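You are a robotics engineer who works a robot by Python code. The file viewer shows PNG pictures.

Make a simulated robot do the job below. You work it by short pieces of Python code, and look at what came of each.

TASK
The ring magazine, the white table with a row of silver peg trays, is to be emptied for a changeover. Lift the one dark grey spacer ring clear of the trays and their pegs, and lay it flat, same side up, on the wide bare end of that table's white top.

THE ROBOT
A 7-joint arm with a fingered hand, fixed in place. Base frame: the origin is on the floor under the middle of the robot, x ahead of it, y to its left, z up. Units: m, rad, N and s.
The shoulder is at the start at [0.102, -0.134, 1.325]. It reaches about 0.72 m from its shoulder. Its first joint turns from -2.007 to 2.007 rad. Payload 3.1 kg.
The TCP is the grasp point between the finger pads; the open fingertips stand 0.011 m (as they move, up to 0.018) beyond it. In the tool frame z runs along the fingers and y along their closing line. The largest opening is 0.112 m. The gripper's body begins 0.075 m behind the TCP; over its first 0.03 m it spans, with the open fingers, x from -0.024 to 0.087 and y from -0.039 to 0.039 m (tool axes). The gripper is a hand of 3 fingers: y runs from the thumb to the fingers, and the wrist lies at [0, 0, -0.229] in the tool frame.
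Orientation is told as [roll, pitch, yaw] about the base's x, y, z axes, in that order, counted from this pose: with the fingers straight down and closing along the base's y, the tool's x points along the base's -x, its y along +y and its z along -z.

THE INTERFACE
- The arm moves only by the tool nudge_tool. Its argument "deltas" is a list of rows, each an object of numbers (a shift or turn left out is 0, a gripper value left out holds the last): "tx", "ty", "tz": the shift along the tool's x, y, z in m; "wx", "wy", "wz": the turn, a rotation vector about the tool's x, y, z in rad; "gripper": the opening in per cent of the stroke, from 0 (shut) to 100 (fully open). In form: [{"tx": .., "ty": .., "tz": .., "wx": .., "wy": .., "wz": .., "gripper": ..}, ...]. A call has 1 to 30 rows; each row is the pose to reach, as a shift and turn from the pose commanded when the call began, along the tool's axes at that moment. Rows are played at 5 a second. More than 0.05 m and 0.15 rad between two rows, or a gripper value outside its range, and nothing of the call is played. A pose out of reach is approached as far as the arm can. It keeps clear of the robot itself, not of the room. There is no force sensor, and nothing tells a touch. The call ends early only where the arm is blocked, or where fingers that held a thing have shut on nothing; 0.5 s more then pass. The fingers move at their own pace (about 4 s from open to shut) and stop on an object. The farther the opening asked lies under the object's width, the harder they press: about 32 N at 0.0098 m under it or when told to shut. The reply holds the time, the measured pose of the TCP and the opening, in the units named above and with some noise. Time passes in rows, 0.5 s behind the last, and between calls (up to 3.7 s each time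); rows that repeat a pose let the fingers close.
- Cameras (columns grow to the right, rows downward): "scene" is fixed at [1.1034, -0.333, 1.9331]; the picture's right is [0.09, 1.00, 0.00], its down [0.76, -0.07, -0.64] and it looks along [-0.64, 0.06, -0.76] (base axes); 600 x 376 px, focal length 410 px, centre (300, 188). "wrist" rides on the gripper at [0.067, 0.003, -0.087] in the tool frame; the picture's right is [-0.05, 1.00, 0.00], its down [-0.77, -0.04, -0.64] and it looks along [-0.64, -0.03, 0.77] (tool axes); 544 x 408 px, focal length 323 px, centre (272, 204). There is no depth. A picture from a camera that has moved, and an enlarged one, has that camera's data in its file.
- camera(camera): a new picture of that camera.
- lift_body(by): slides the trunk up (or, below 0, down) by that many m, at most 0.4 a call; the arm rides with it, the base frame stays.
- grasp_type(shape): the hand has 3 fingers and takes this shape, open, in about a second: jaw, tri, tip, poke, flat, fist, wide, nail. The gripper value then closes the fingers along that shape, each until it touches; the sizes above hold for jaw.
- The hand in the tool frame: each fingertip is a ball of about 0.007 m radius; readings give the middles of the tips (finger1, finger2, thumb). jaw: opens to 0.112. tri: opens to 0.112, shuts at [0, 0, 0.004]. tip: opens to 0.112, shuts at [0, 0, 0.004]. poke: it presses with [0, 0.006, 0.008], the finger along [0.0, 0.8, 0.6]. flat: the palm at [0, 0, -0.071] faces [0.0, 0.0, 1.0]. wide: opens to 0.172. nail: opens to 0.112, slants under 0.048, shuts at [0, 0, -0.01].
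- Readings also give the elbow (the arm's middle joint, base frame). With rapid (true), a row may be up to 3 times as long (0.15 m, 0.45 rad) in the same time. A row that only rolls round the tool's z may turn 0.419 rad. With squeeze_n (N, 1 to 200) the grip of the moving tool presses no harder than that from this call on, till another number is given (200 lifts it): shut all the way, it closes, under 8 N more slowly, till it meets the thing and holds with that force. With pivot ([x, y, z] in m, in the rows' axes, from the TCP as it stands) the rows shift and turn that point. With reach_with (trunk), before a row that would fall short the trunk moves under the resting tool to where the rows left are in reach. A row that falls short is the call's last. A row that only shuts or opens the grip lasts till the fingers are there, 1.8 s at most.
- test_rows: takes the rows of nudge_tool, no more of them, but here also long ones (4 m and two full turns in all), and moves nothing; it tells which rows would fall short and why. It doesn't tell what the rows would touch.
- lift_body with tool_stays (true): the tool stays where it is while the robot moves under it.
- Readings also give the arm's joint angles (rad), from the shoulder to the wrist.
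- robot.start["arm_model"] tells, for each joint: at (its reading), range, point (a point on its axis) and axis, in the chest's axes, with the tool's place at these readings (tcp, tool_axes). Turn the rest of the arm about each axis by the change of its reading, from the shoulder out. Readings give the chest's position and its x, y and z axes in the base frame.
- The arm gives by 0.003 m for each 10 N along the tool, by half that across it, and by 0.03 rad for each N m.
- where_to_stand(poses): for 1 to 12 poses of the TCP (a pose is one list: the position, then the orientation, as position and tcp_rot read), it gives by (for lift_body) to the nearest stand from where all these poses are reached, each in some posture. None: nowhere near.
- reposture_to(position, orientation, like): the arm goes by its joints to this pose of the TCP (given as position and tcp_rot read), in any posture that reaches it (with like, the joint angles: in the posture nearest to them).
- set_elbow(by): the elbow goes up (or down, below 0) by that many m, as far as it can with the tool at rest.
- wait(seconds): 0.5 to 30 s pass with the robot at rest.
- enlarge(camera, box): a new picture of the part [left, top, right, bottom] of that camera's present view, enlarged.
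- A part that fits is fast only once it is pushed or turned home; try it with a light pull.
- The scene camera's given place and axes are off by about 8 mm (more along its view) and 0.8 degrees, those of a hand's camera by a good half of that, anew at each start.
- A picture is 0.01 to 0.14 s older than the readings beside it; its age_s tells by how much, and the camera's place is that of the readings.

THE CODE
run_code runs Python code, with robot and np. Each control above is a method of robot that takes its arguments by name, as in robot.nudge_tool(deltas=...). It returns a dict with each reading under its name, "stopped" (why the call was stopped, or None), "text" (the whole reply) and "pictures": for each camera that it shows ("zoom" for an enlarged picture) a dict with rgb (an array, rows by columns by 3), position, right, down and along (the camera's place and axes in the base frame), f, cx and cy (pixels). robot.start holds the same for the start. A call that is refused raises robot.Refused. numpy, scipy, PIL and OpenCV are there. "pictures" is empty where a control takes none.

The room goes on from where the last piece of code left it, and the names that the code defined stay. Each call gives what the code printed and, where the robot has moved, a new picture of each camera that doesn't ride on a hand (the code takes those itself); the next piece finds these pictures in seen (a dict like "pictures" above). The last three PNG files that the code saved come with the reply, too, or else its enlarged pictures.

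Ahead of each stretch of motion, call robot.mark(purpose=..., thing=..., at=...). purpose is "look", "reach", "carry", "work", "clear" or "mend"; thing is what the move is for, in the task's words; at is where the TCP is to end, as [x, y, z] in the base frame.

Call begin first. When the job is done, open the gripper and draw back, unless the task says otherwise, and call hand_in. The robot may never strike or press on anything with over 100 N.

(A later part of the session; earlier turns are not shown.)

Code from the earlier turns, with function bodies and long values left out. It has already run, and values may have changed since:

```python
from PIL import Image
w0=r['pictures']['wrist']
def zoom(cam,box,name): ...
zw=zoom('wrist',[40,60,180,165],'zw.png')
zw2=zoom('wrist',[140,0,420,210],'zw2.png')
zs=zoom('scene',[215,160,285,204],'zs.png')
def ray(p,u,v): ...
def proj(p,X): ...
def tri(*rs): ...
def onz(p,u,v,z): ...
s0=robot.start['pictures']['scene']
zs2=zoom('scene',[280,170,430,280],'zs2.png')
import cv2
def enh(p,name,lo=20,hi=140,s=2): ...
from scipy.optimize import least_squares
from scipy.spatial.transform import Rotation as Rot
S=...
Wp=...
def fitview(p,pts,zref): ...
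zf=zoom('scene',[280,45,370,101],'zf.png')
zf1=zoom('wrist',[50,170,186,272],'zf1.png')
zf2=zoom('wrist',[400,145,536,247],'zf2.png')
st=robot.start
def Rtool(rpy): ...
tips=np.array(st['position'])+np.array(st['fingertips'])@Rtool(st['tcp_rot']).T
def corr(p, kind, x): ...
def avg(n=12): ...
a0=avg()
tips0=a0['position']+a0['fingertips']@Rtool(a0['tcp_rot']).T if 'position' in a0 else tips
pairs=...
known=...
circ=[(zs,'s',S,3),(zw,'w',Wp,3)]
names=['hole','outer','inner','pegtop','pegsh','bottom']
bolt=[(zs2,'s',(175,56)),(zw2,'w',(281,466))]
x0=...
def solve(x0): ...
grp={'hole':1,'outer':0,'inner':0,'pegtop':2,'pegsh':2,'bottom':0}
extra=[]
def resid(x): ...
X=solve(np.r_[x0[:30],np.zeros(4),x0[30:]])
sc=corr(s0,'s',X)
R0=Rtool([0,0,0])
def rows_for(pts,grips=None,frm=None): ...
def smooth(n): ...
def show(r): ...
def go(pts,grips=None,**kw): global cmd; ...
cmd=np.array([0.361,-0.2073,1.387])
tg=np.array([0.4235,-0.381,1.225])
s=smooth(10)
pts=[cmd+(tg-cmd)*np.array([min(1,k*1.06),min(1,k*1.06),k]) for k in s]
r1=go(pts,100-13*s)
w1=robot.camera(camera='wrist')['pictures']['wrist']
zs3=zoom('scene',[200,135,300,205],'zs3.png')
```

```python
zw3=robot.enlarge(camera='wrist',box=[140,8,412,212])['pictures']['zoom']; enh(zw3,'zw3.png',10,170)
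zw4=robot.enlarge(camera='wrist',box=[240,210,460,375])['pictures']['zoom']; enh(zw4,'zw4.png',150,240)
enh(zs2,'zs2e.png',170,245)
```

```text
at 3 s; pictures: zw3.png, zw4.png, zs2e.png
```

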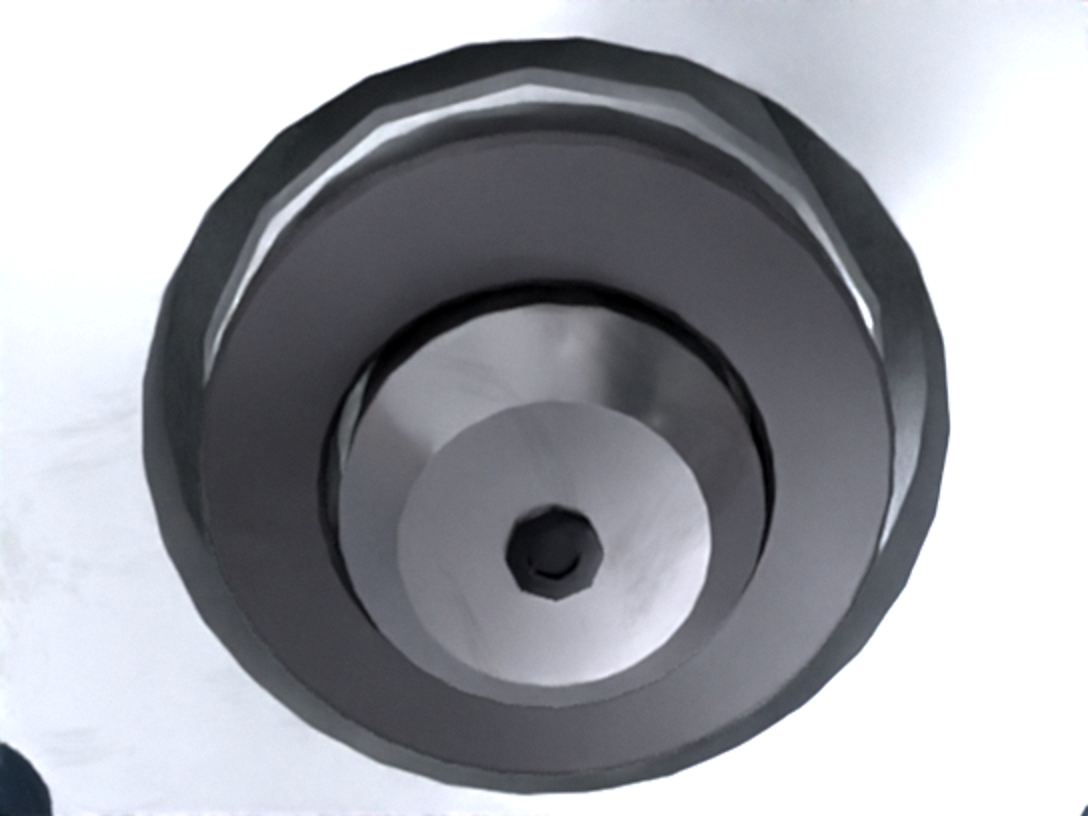

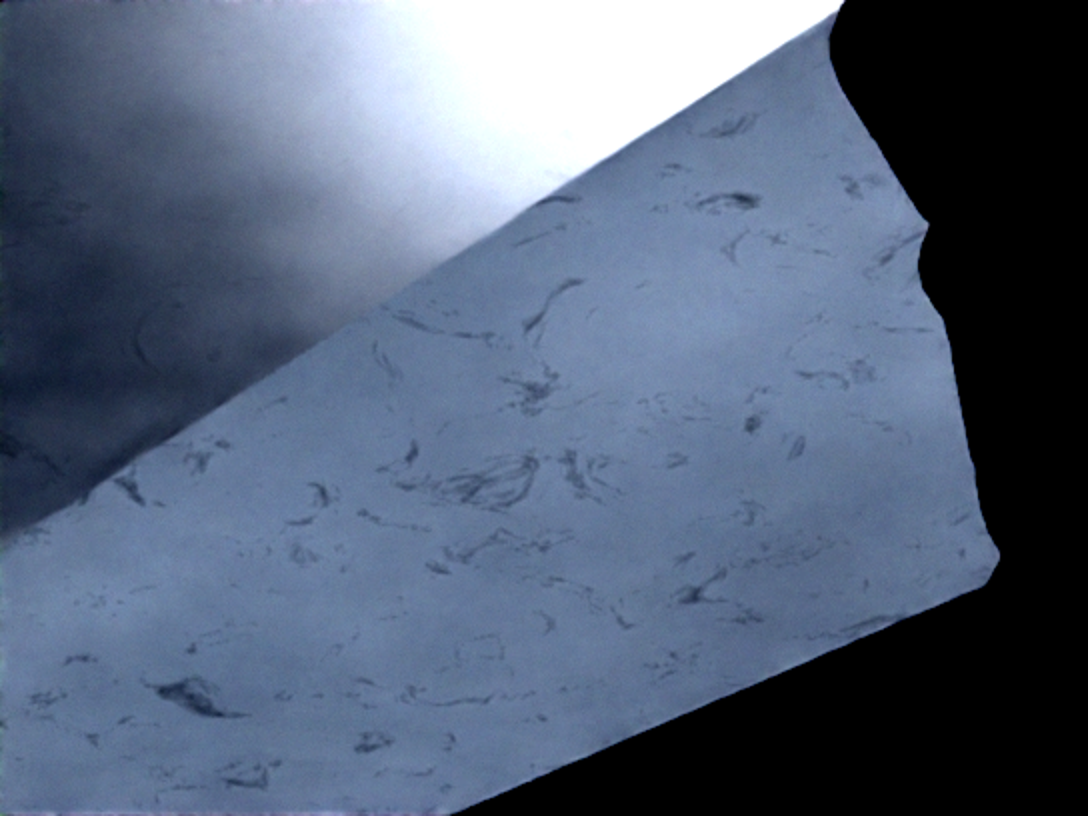

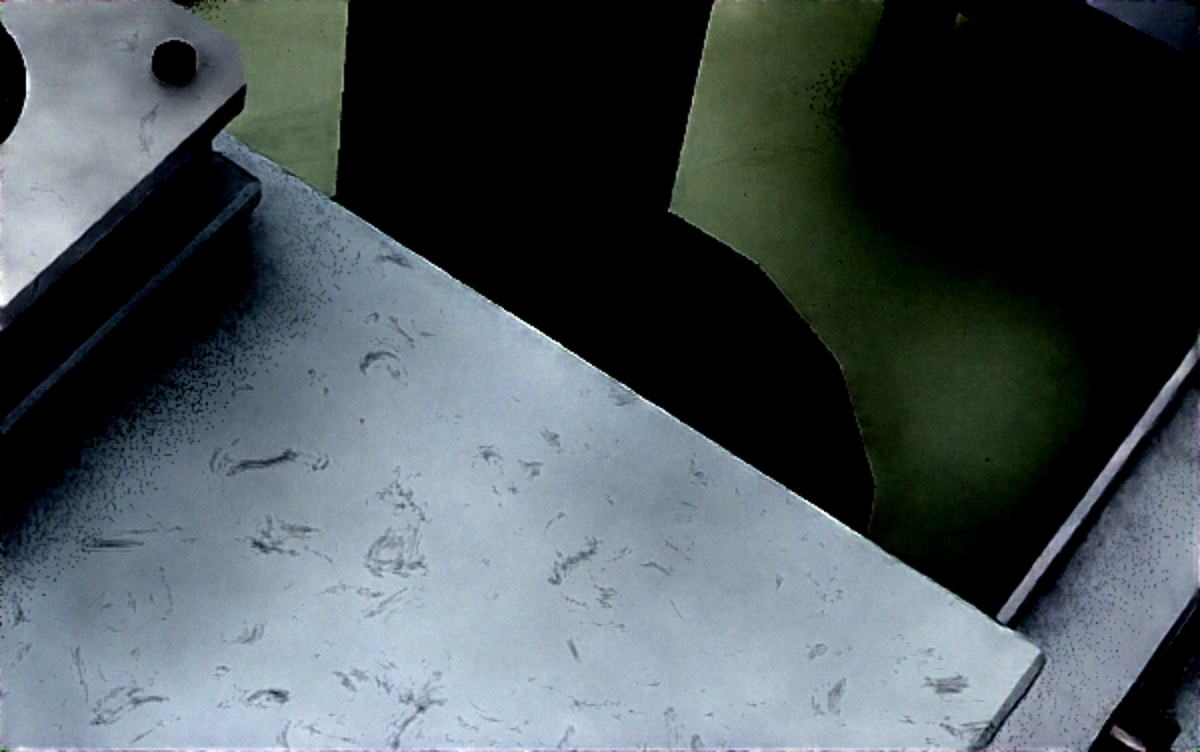

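```python
W3={'hole':[(143,445),(145,372),(163,295),(207,212),(277,136),(368,78),(470,45),(580,38),(686,60),(785,108),(862,176),(915,256),(944,342),(949,430),(937,510),(906,585),(860,650),(805,703),(742,745),(672,775),(600,791),(525,794),(450,786),(378,763),(310,725),(248,675),(197,610),(160,535)],
'outer':[(201,470),(210,375),(245,292),(310,212),(400,158),(480,136),(550,131),(640,144),(720,176),(800,240),(860,330),(886,410),(888,490),(872,570),(830,645),(760,712),(670,757),(550,774),(440,759),(340,712),(265,643),(215,555)],
'inner':[(318,490),(330,420),(370,356),(430,310),(490,287),(550,280),(620,290),(690,325),(745,385),(772,460),(773,510),(760,565),(345,592),(325,545)],
'pegtop':[(398,550),(412,485),(450,437),(500,410),(553,401),(620,413),(675,451),(705,505),(711,550),(695,610),(650,658),(600,681),(553,686),(490,674),(440,642),(408,595)],
'pegsh':[(339,510),(352,440),(385,380),(430,340),(490,312),(555,304),(620,312),(680,343),(725,388),(755,450),(764,510),(735,610),(660,680),(555,707),(450,686),(375,625)],
'bottom':[(240,297),(300,212),(380,145),(460,113),(540,102),(630,113),(720,150),(795,213),(850,292)]}
circ.append((zw3,'w',W3,3))
bolt.append((w1,'w',(982,254))); bolt.append((zs3,'s',(1059,461)))
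extra.append((8,zw4,'w',(732,201)))
tips1=np.array(r1['position'])+np.array(r1['fingertips'])@Rtool(r1['tcp_rot']).T
print(proj(corr(zs3,'s',X),tips1)*2, proj(corr(w1,'w',X),tips1)*2)
known+= [(zs3,'s',tips1[2],(325,342),6),(zs3,'s',tips1[1],(842,340),6)]
X=solve(X); print(X[30:34].round(4))
print(proj(corr(zw4,'w',X),np.r_[X[34:].reshape(-1,2)[8],X[14]])*2)
```

```text
[[834.92455182 280.60941584]
 [835.49777237 347.61430515]
 [316.06871362 345.16090218]] [[890.77490403 359.49413768]
 [854.91418445 448.10536695]
 [265.58493277 427.53780395]]
rms 0.7392061807783419
scene [-0.0044  0.0008  0.0143  0.0031  0.0169 -0.0005] wrist [-0.0022 -0.0077 -0.0066  0.0075 -0.0045 -0.0034]
c,zt [ 0.4227 -0.3823  1.0581] [0.0007 0.0005 0.0013]
bolt [ 0.4225 -0.2764  1.1642]
{'hole': [0.0516, 1.1575], 'outer': [0.0433, 1.1629], 'inner': [0.0287, 1.1637], 'pegtop': [0.0185, 1.1774], 'pegsh': [0.0267, 1.1699], 'bottom': [0.0437, 1.1487]} [0.0001 0.0008]
tips res [ 0.6 -1.6  0.3  0.6 -0.3 -0.2 -0.4 -0.9 -1.1  0.1  0.1  0.1  0.   0.6]
[-0.0001  0.     -0.0013  0.0009]
[[730.64510221 198.02188226]]
at 3 s; pictures: none, as the robot has not moved
```

```python
tg=np.array([0.4230,-0.3832,1.1692]); s=smooth(7)
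pts=[cmd+(tg-cmd)*np.array([min(1,k*1.5),min(1,k*1.5),k]) for k in s]
robot.mark(purpose='reach',thing='dark grey spacer ring',at=tg.tolist())
r2=go(pts)
def look(tag,box):
    w=robot.camera(camera='wrist')['pictures']['wrist']; print(w['position'],w['along'])
    Image.fromarray(w['rgb']).resize((1088,816),Image.BICUBIC).save('w%s.png'%tag)
    return w,zoom('scene',box,'z%s.png'%tag)
w2,zs4=look('2',[210,155,290,205])
```

```text
{'stopped': None, 'time': 4.7, 'position': [0.4238, -0.3829, 1.169], 'tcp_rot': [0.002, 0.001, 0.0], 'grip_width': 0.0962, 'fingertips': [[0.0101, 0.0556, 0.0045], [-0.0104, 0.0546, 0.0041], [-0.0002, -0.0572, 0.0039]], 'joint angles': [1.295, -0.646, 0.81, 1.283, 0.0, 1.049, -2.22], 'chest position': [0.0012, -0.0022, 1.3456]}
[ 0.3563 -0.3814  1.2578] [ 0.6321 -0.0288 -0.7744]
z2.png (376, 600, 3) 3075.6 675.0 248.0
at 5 s; pictures: scene, w2.png, z2.png
```

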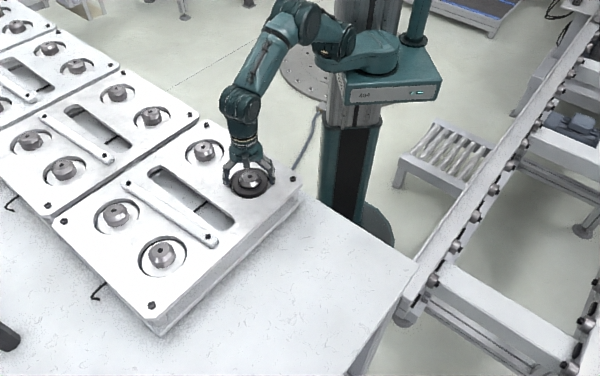

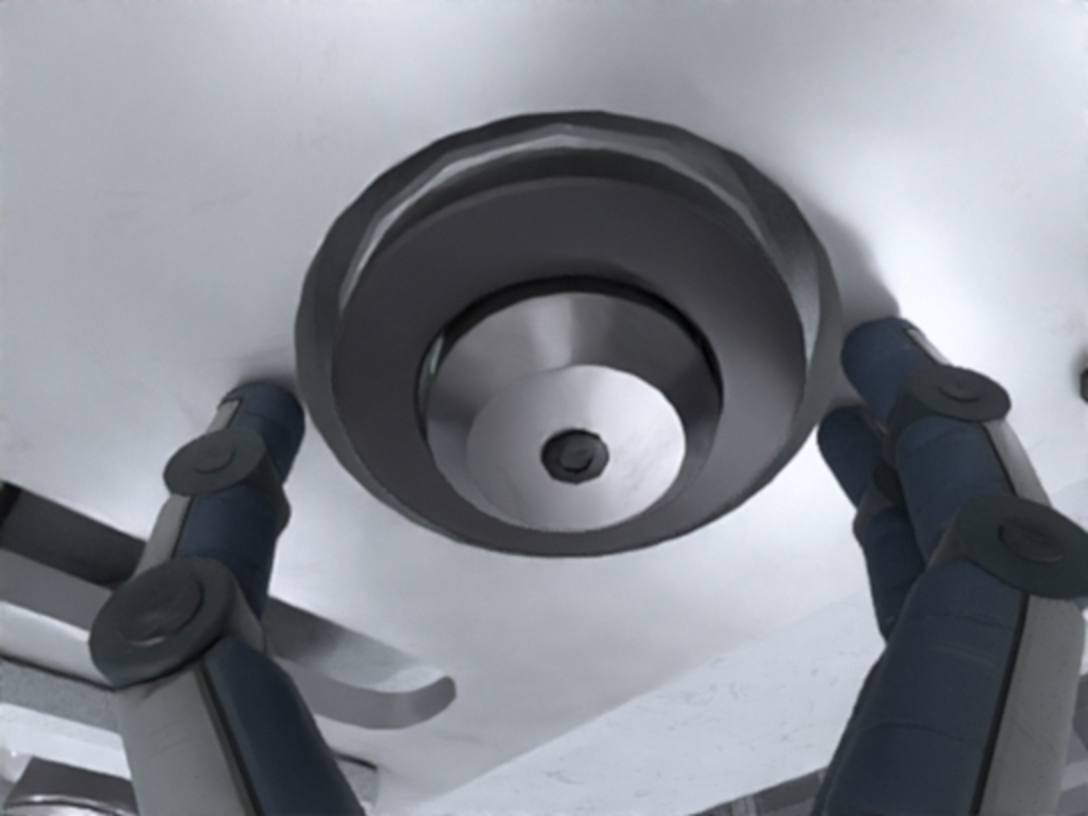

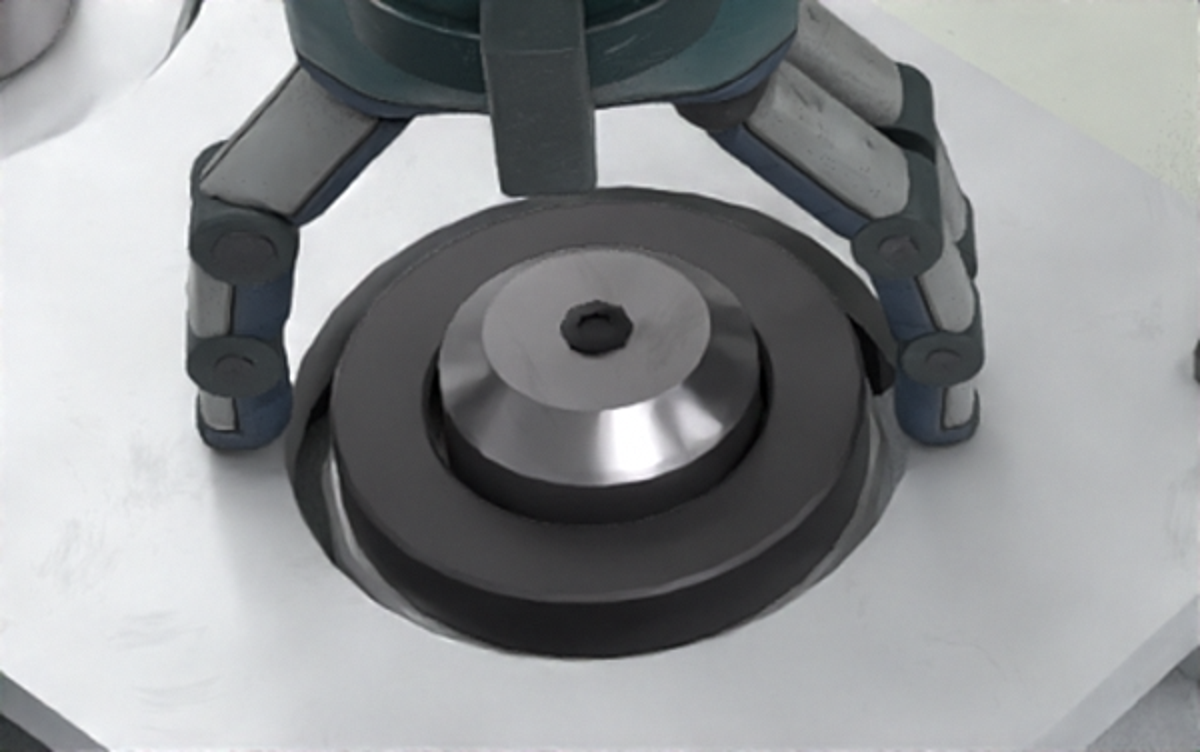

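```python
def overlay(p,k,name,circles,lo=0,hi=200):
    q=corr(p,k,X); a=(np.clip((p['rgb'].astype(float)-lo)/(hi-lo),0,1)*255).astype('uint8'); a=cv2.resize(a,None,fx=2,fy=2,interpolation=cv2.INTER_CUBIC)
    t=np.linspace(0,2*np.pi,60)
    for c,r,z in circles:
        for u,v in proj(q,np.c_[c[0]+r*np.cos(t),c[1]+r*np.sin(t),z+0*t])*2: cv2.circle(a,(int(round(u)),int(round(v))),1,(255,0,0),-1)
    Image.fromarray(a).save(name)
zw5=robot.enlarge(camera='wrist',box=[110,40,458,301])['pictures']['zoom']
cr=X[18:30].reshape(6,2)
overlay(zw5,'w','o.png',[(X[12:14],*cr[i]) for i in (0,1,2,5)])
```

```text
at 5 s; pictures: o.png
```

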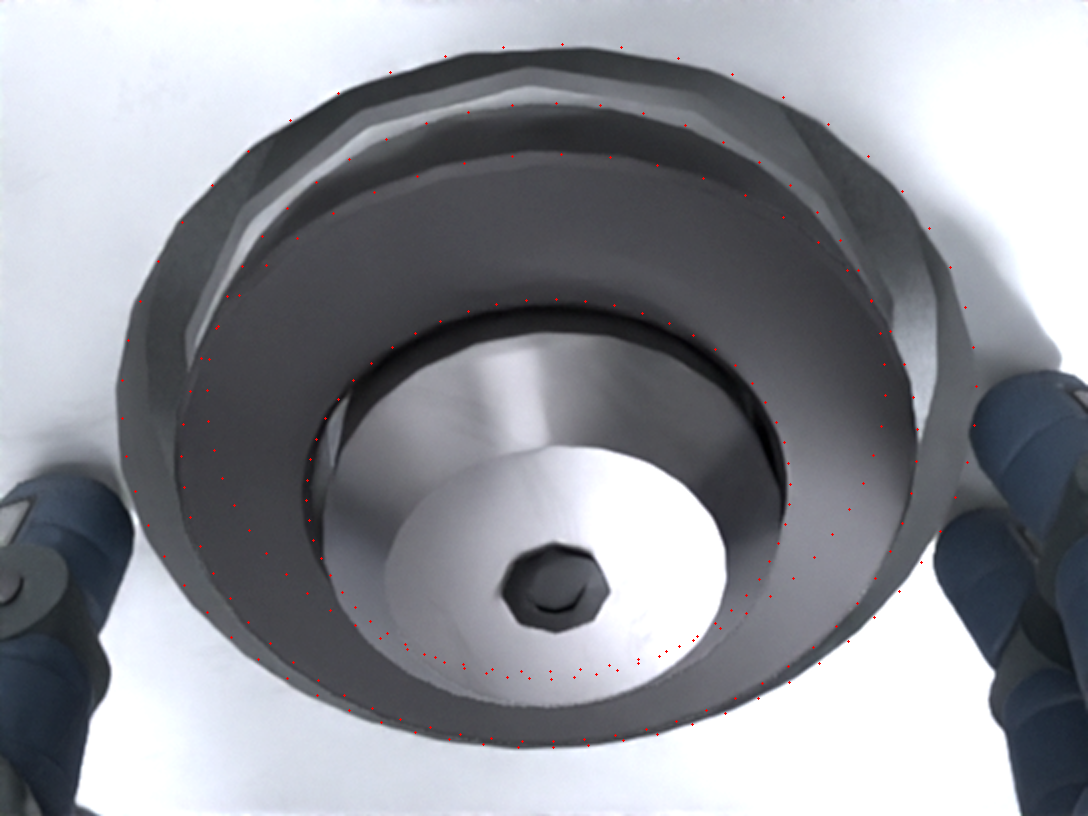

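```python
tg=cmd+[0,0,-0.0012]
robot.mark(purpose='reach',thing='dark grey spacer ring',at=tg.tolist())
r3=go([tg,tg],[84,0],squeeze_n=20)
w3,zs5=look('3',[210,155,290,205])
```

```text
{'stopped': None, 'time': 6.6, 'position': [0.4222, -0.3825, 1.17], 'tcp_rot': [0.0, -0.001, 0.0], 'grip_width': 0.0765, 'fingertips': [[0.01, 0.0449, 0.0042], [-0.0099, 0.0451, 0.0042], [0.0, -0.0468, 0.0045]], 'joint angles': [1.295, -0.646, 0.808, 1.283, 0.0, 1.049, -2.22], 'chest position': [0.0008, 0.0, 1.3447]}
[ 0.356  -0.3806  1.2562] [ 0.6348 -0.0305 -0.7721]
z3.png (376, 600, 3) 3075.6 675.0 248.0
at 7 s; pictures: scene, w3.png, z3.png
```

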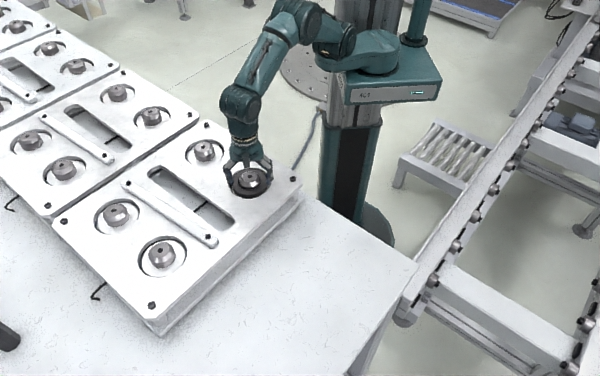

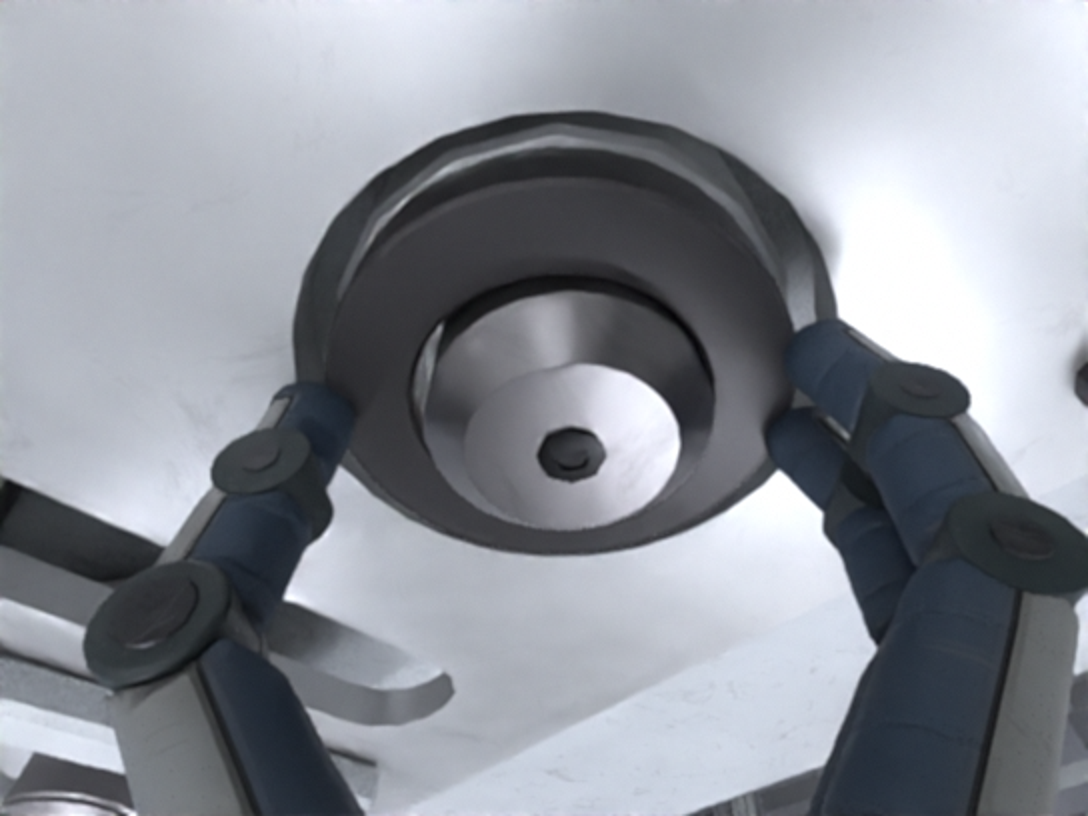

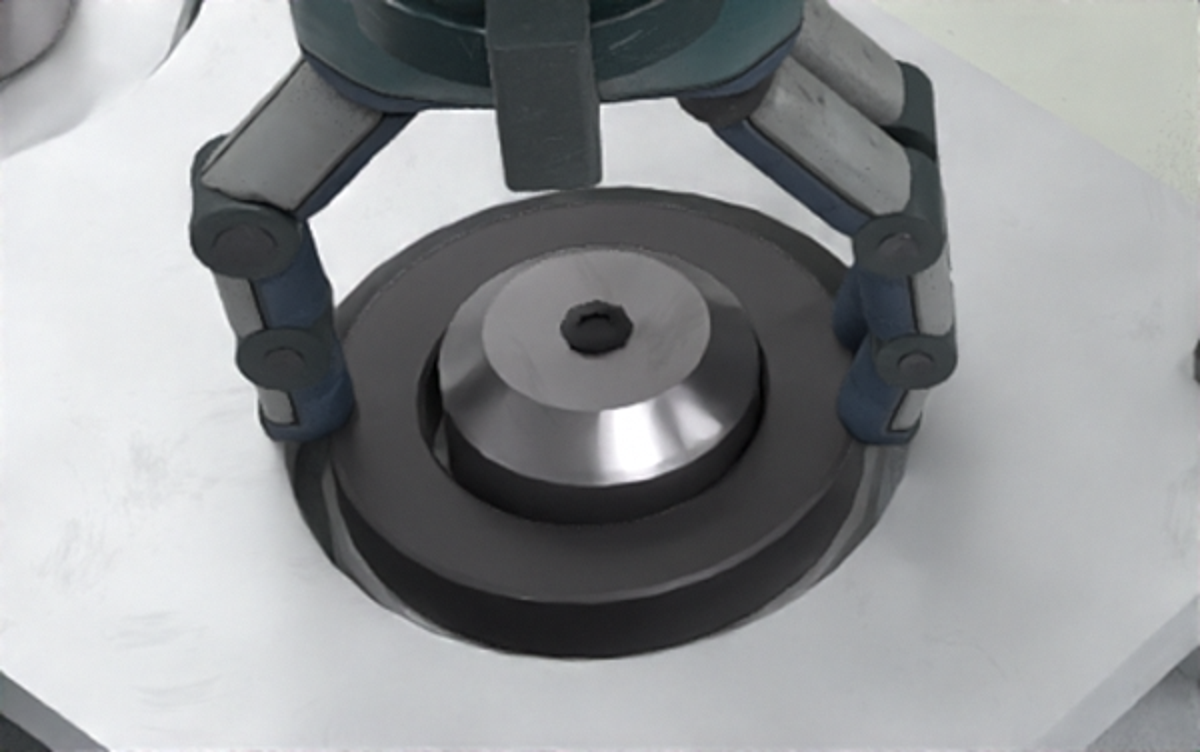

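```python
am=st['arm_model']
def fk(q):
    p=np.array(am['tcp'],float); R=np.eye(3)
    for i in range(6,-1,-1):
        a=np.array(am['axis'][i]); a=a/np.linalg.norm(a); Ri=Rot.from_rotvec(a*(q[i]-am['at'][i])).as_matrix(); o=np.array(am['point'][i]); p=o+Ri@(p-o); R=Ri@R
    return p+[0.001,0,1.345]
for r in (st,r1,r2,r3): print(fk(r['joint angles']).round(4),r['position'])
print(r3['text'])
za=robot.enlarge(camera='wrist',box=[110,155,210,230])['pictures']['zoom']; enh(za,'za.png',0,150)
zb=robot.enlarge(camera='wrist',box=[340,140,480,245])['pictures']['zoom']; enh(zb,'zb.png',0,150)
zc=robot.enlarge(camera='scene',box=[222,164,278,199])['pictures']['zoom']; enh(zc,'zc.png',0,150)
```

```text
[ 0.3611 -0.2061  1.3879] [0.3609, -0.2076, 1.3867]
[ 0.4228 -0.378   1.2252] [0.4232, -0.3798, 1.2242]
[ 0.423  -0.3802  1.1705] [0.4238, -0.3829, 1.169]
[ 0.4233 -0.3804  1.1713] [0.4222, -0.3825, 1.17]
time: 6.6
position: [0.4222, -0.3825, 1.17]
tcp_rot: [0.0, -0.001, 0.0]
grip_width: 0.0765
shape: jaw
fingertips: [[0.01, 0.0449, 0.0042], [-0.0099, 0.0451, 0.0042], [0.0, -0.0468, 0.0045]]
joint angles: [1.295, -0.646, 0.808, 1.283, 0.0, 1.049, -2.22]
elbow: [0.2513, -0.2518, 1.4818]
joints allow a turn about the tool's z of: [5.411, -0.698]
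trunk travel left (down, up): [-0.922, 0.068]
chest position: [0.0008, 0.0, 1.3447]
chest axes: [[1.0, 0.0, -0.0005], [0.0, 1.0, 0.0005], [0.0005, -0.0005, 1.0]]
at 7 s; pictures: za.png, zb.png, zc.png
```

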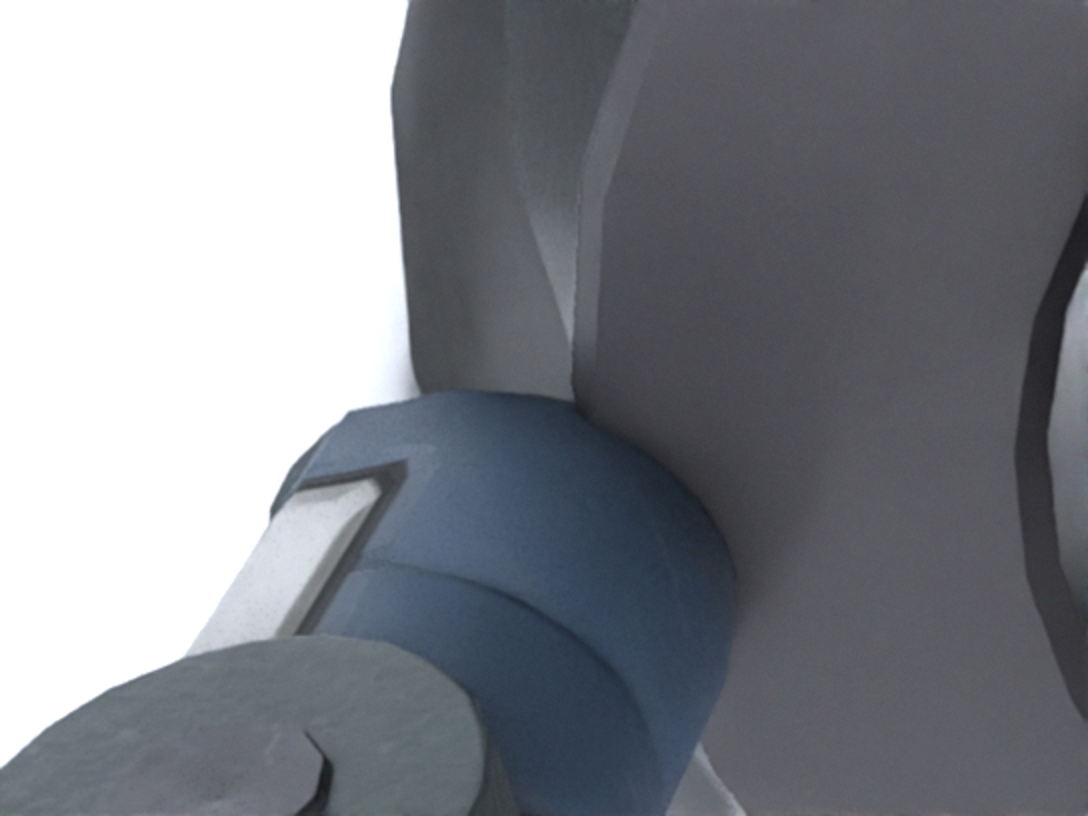

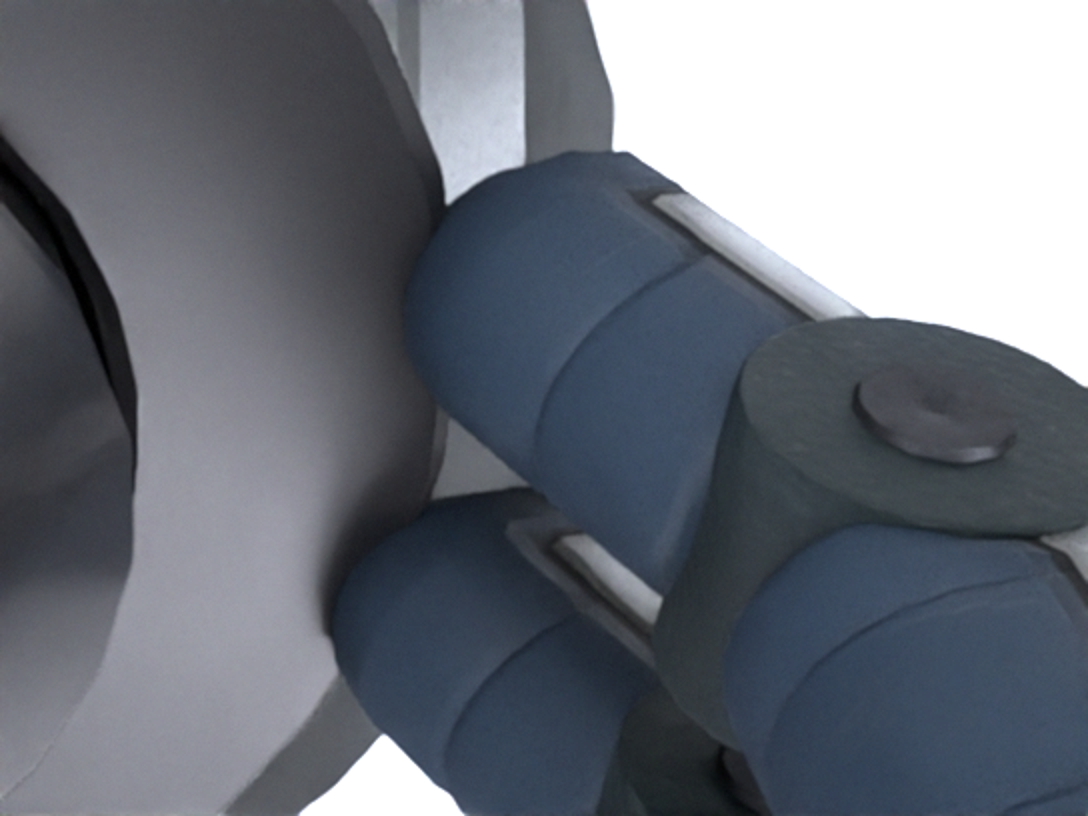

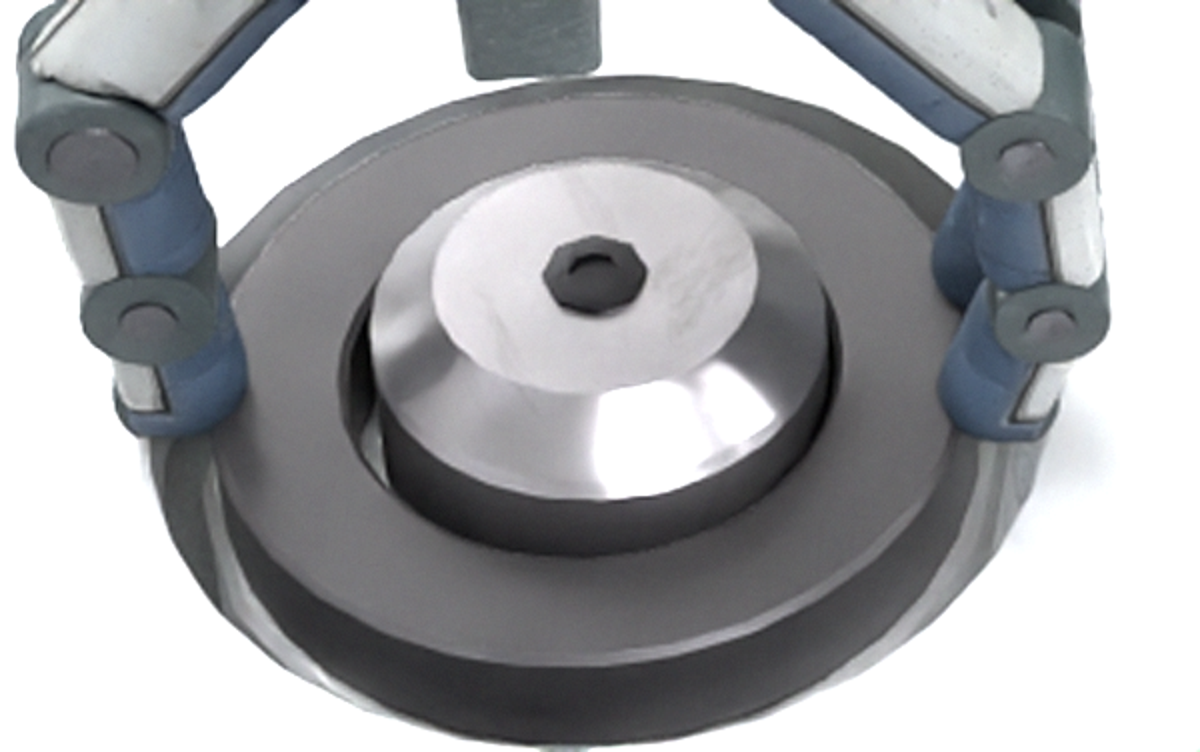

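```python
robot.mark(purpose='carry',thing='dark grey spacer ring',at=[0.595,-0.205,1.08])
r4=go([cmd+[0,0.0005,d] for d in (0.002,0.005,0.009)])
w4,zs6=look('4',[210,155,290,205]); print(fk(r4['joint angles']))
```

```text
{'stopped': None, 'time': 7.7, 'position': [0.4227, -0.3824, 1.1743], 'tcp_rot': [0.002, 0.001, 0.0], 'grip_width': 0.0645, 'fingertips': [[0.0103, 0.039, 0.0054], [-0.0104, 0.0384, 0.0049], [-0.0008, -0.0402, 0.0041]], 'joint angles': [1.293, -0.642, 0.794, 1.283, 0.0, 1.065, -2.22], 'chest position': [0.0024, -0.0022, 1.345]}
[ 0.357  -0.382   1.2619] [ 0.6338 -0.0287 -0.773 ]
z4.png (376, 600, 3) 3075.6 675.0 248.0
[ 0.42207814 -0.38016731  1.17699153]
at 8 s; pictures: scene, w4.png, z4.png
```

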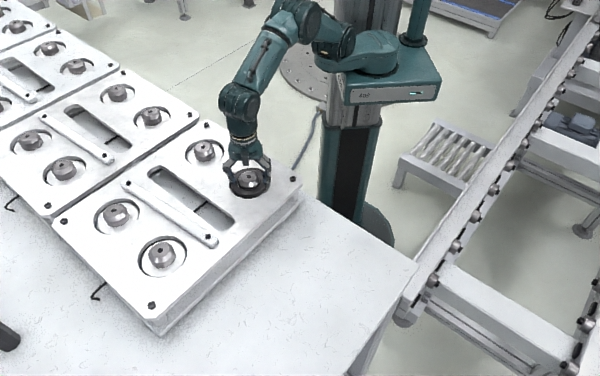

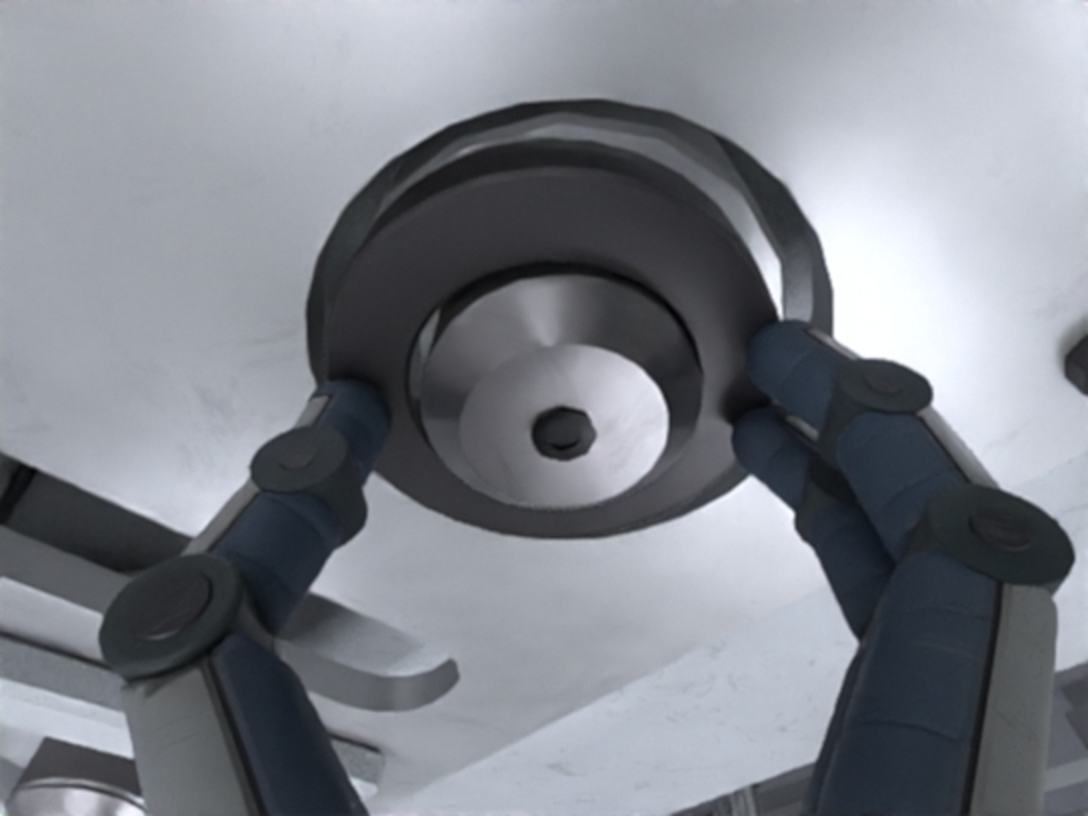

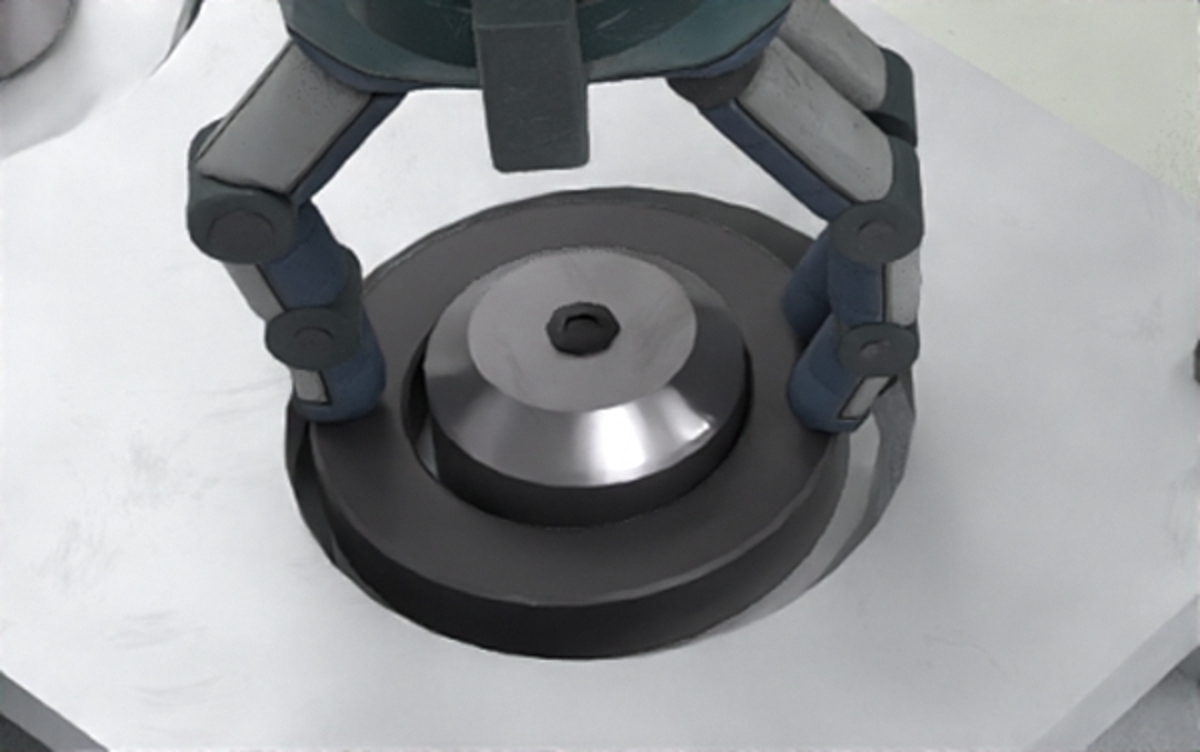

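```python
r=robot.camera(camera='wrist'); print(r['text'])
w5,zs7=look('5',[210,155,290,205])
zd=zoom('scene',[85,190,205,285],'zd.png')
```

```text
taken
[ 0.357  -0.382   1.2619] [ 0.6338 -0.0287 -0.773 ]
z5.png (376, 600, 3) 3075.6 675.0 248.0
zd.png (376, 600, 3) 1623.1 913.5 -7.9
at 8 s; pictures: w5.png, z5.png, zd.png
```

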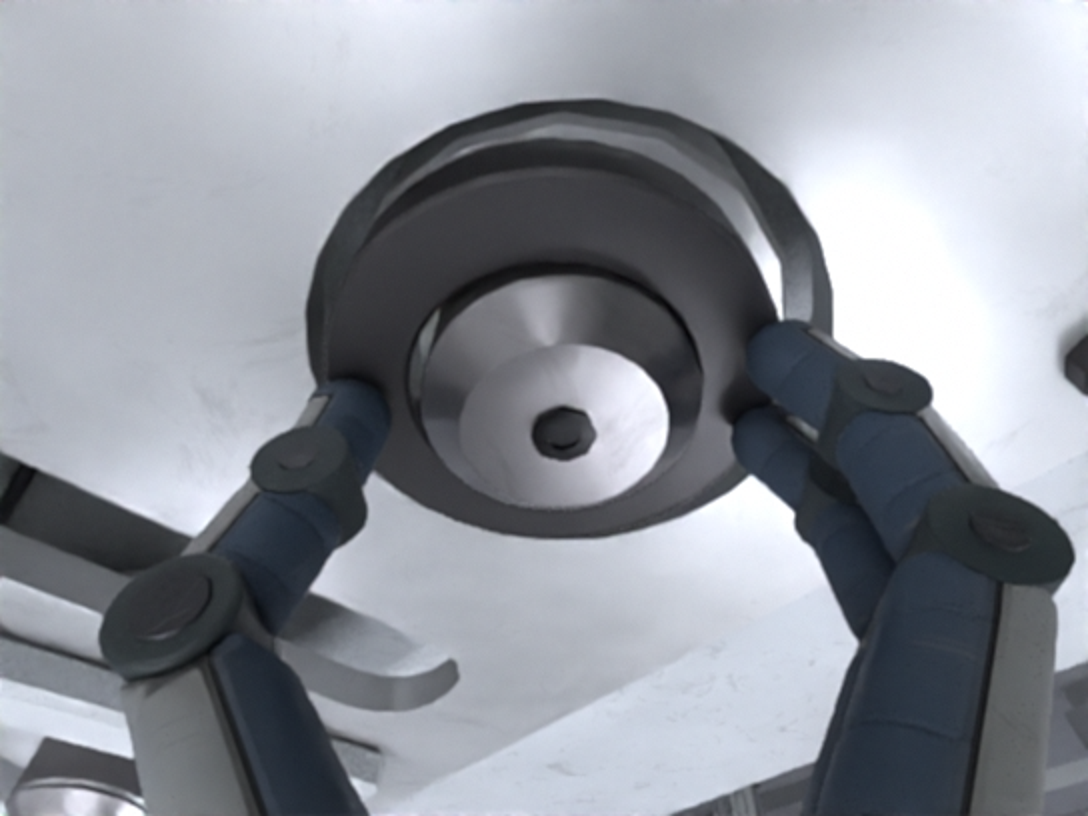

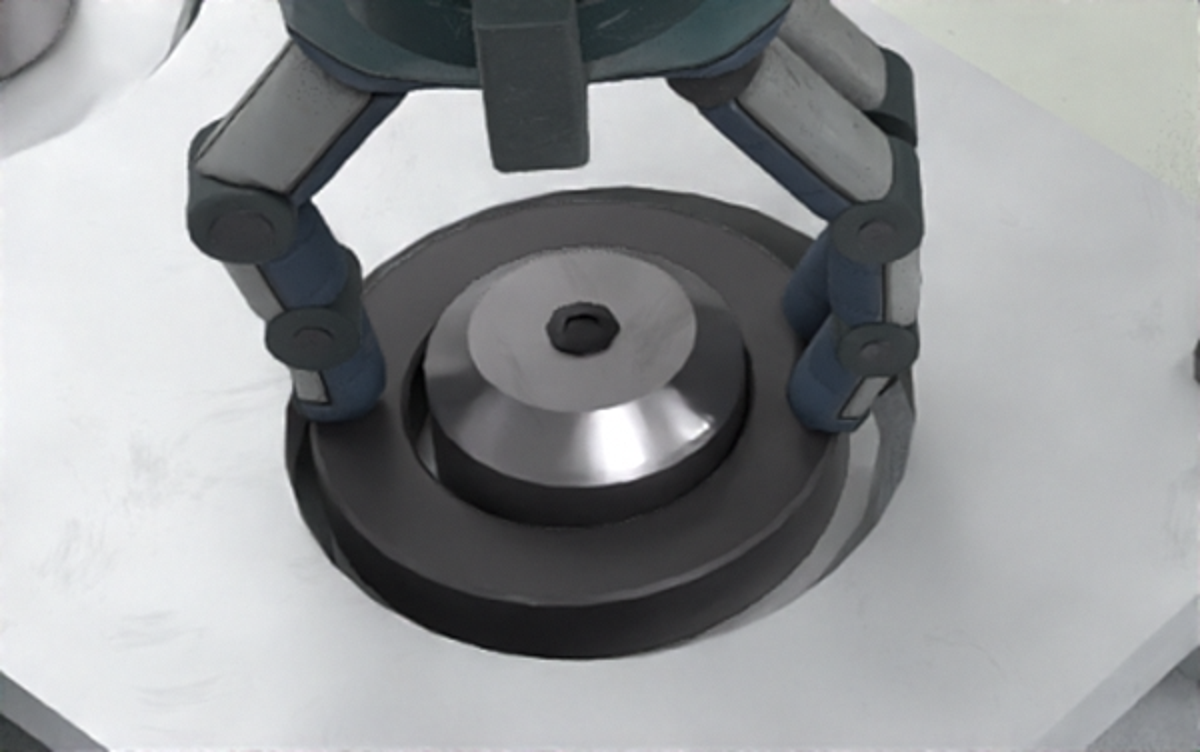

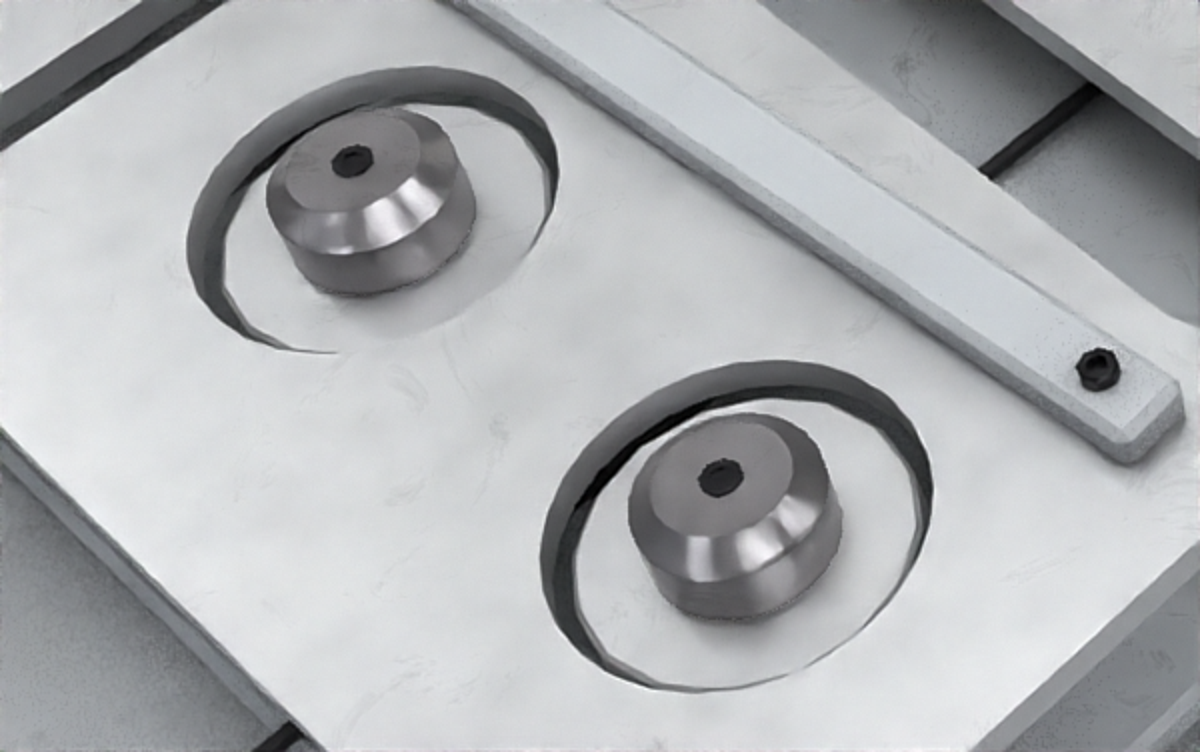

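```python
def tipsw(r,pos=None): return np.array(r['position'] if pos is None else pos)+np.array(r['fingertips'])@Rtool(r['tcp_rot']).T
def ov(p,k,T,crop,s=4,hi=170):
    q=corr(p,k,X); a=(np.clip(p['rgb'].astype(float)/hi,0,1)*255).astype('uint8'); a=cv2.resize(a,None,fx=s,fy=s,interpolation=cv2.INTER_CUBIC)
    for t in T:
        uv=proj(q,t)[0]*s; d=(t-q['position']); n=d/np.linalg.norm(d); e1=np.cross(n,[0,0,1]); e1/=np.linalg.norm(e1); e2=np.cross(n,e1); th=np.linspace(0,2*np.pi,40)
        for u,v in np.r_[proj(q,t+0.007*(np.outer(np.cos(th),e1)+np.outer(np.sin(th),e2)))*s,[uv]]: cv2.circle(a,(int(u),int(v)),1,(255,0,0),-1)
    return a[crop[1]*s:crop[3]*s,crop[0]*s:crop[2]*s]
offs=np.mean([np.array(r['position'])-fk(r['joint angles']) for r in (r1,r2,r3,r4)],0); print(offs)
Image.fromarray(np.vstack([ov(p,'s',tipsw(r,fk(r['joint angles'])+offs),(80,140,510,250),3,230) for p,r in ((zs4,r2),(zs5,r3),(zs6,r4))])).save('o1.png')
camoff=np.array(w0['position'])-st['position']
Image.fromarray(np.vstack([ov(p,'w',tipsw(r,p['position']-Rtool(r['tcp_rot'])@[0.0666,0.0025,-0.0874]),(90,130,480,260),3,230) for p,r in ((w2,r2),(w3,r3),(w4,r4))])).save('o2.png')
for p,r in ((w0,st),(w1,r1),(w2,r2),(w3,r3),(w4,r4)): print((p['position']-fk(r['joint angles'])).round(4),(p['position']-r['position']).round(4))
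```

```text
[ 0.00016105 -0.0022198  -0.00161249]
[-0.0657  0.0008  0.0866] [-0.0655  0.0023  0.0878]
[-0.0661 -0.0006  0.0868] [-0.0665  0.0012  0.0878]
[-0.0667 -0.0012  0.0873] [-0.0675  0.0015  0.0888]
[-0.0673 -0.0002  0.0849] [-0.0662  0.0019  0.0862]
[-0.0651 -0.0018  0.0849] [-0.0657  0.0004  0.0876]
at 8 s; pictures: o1.png, o2.png
```

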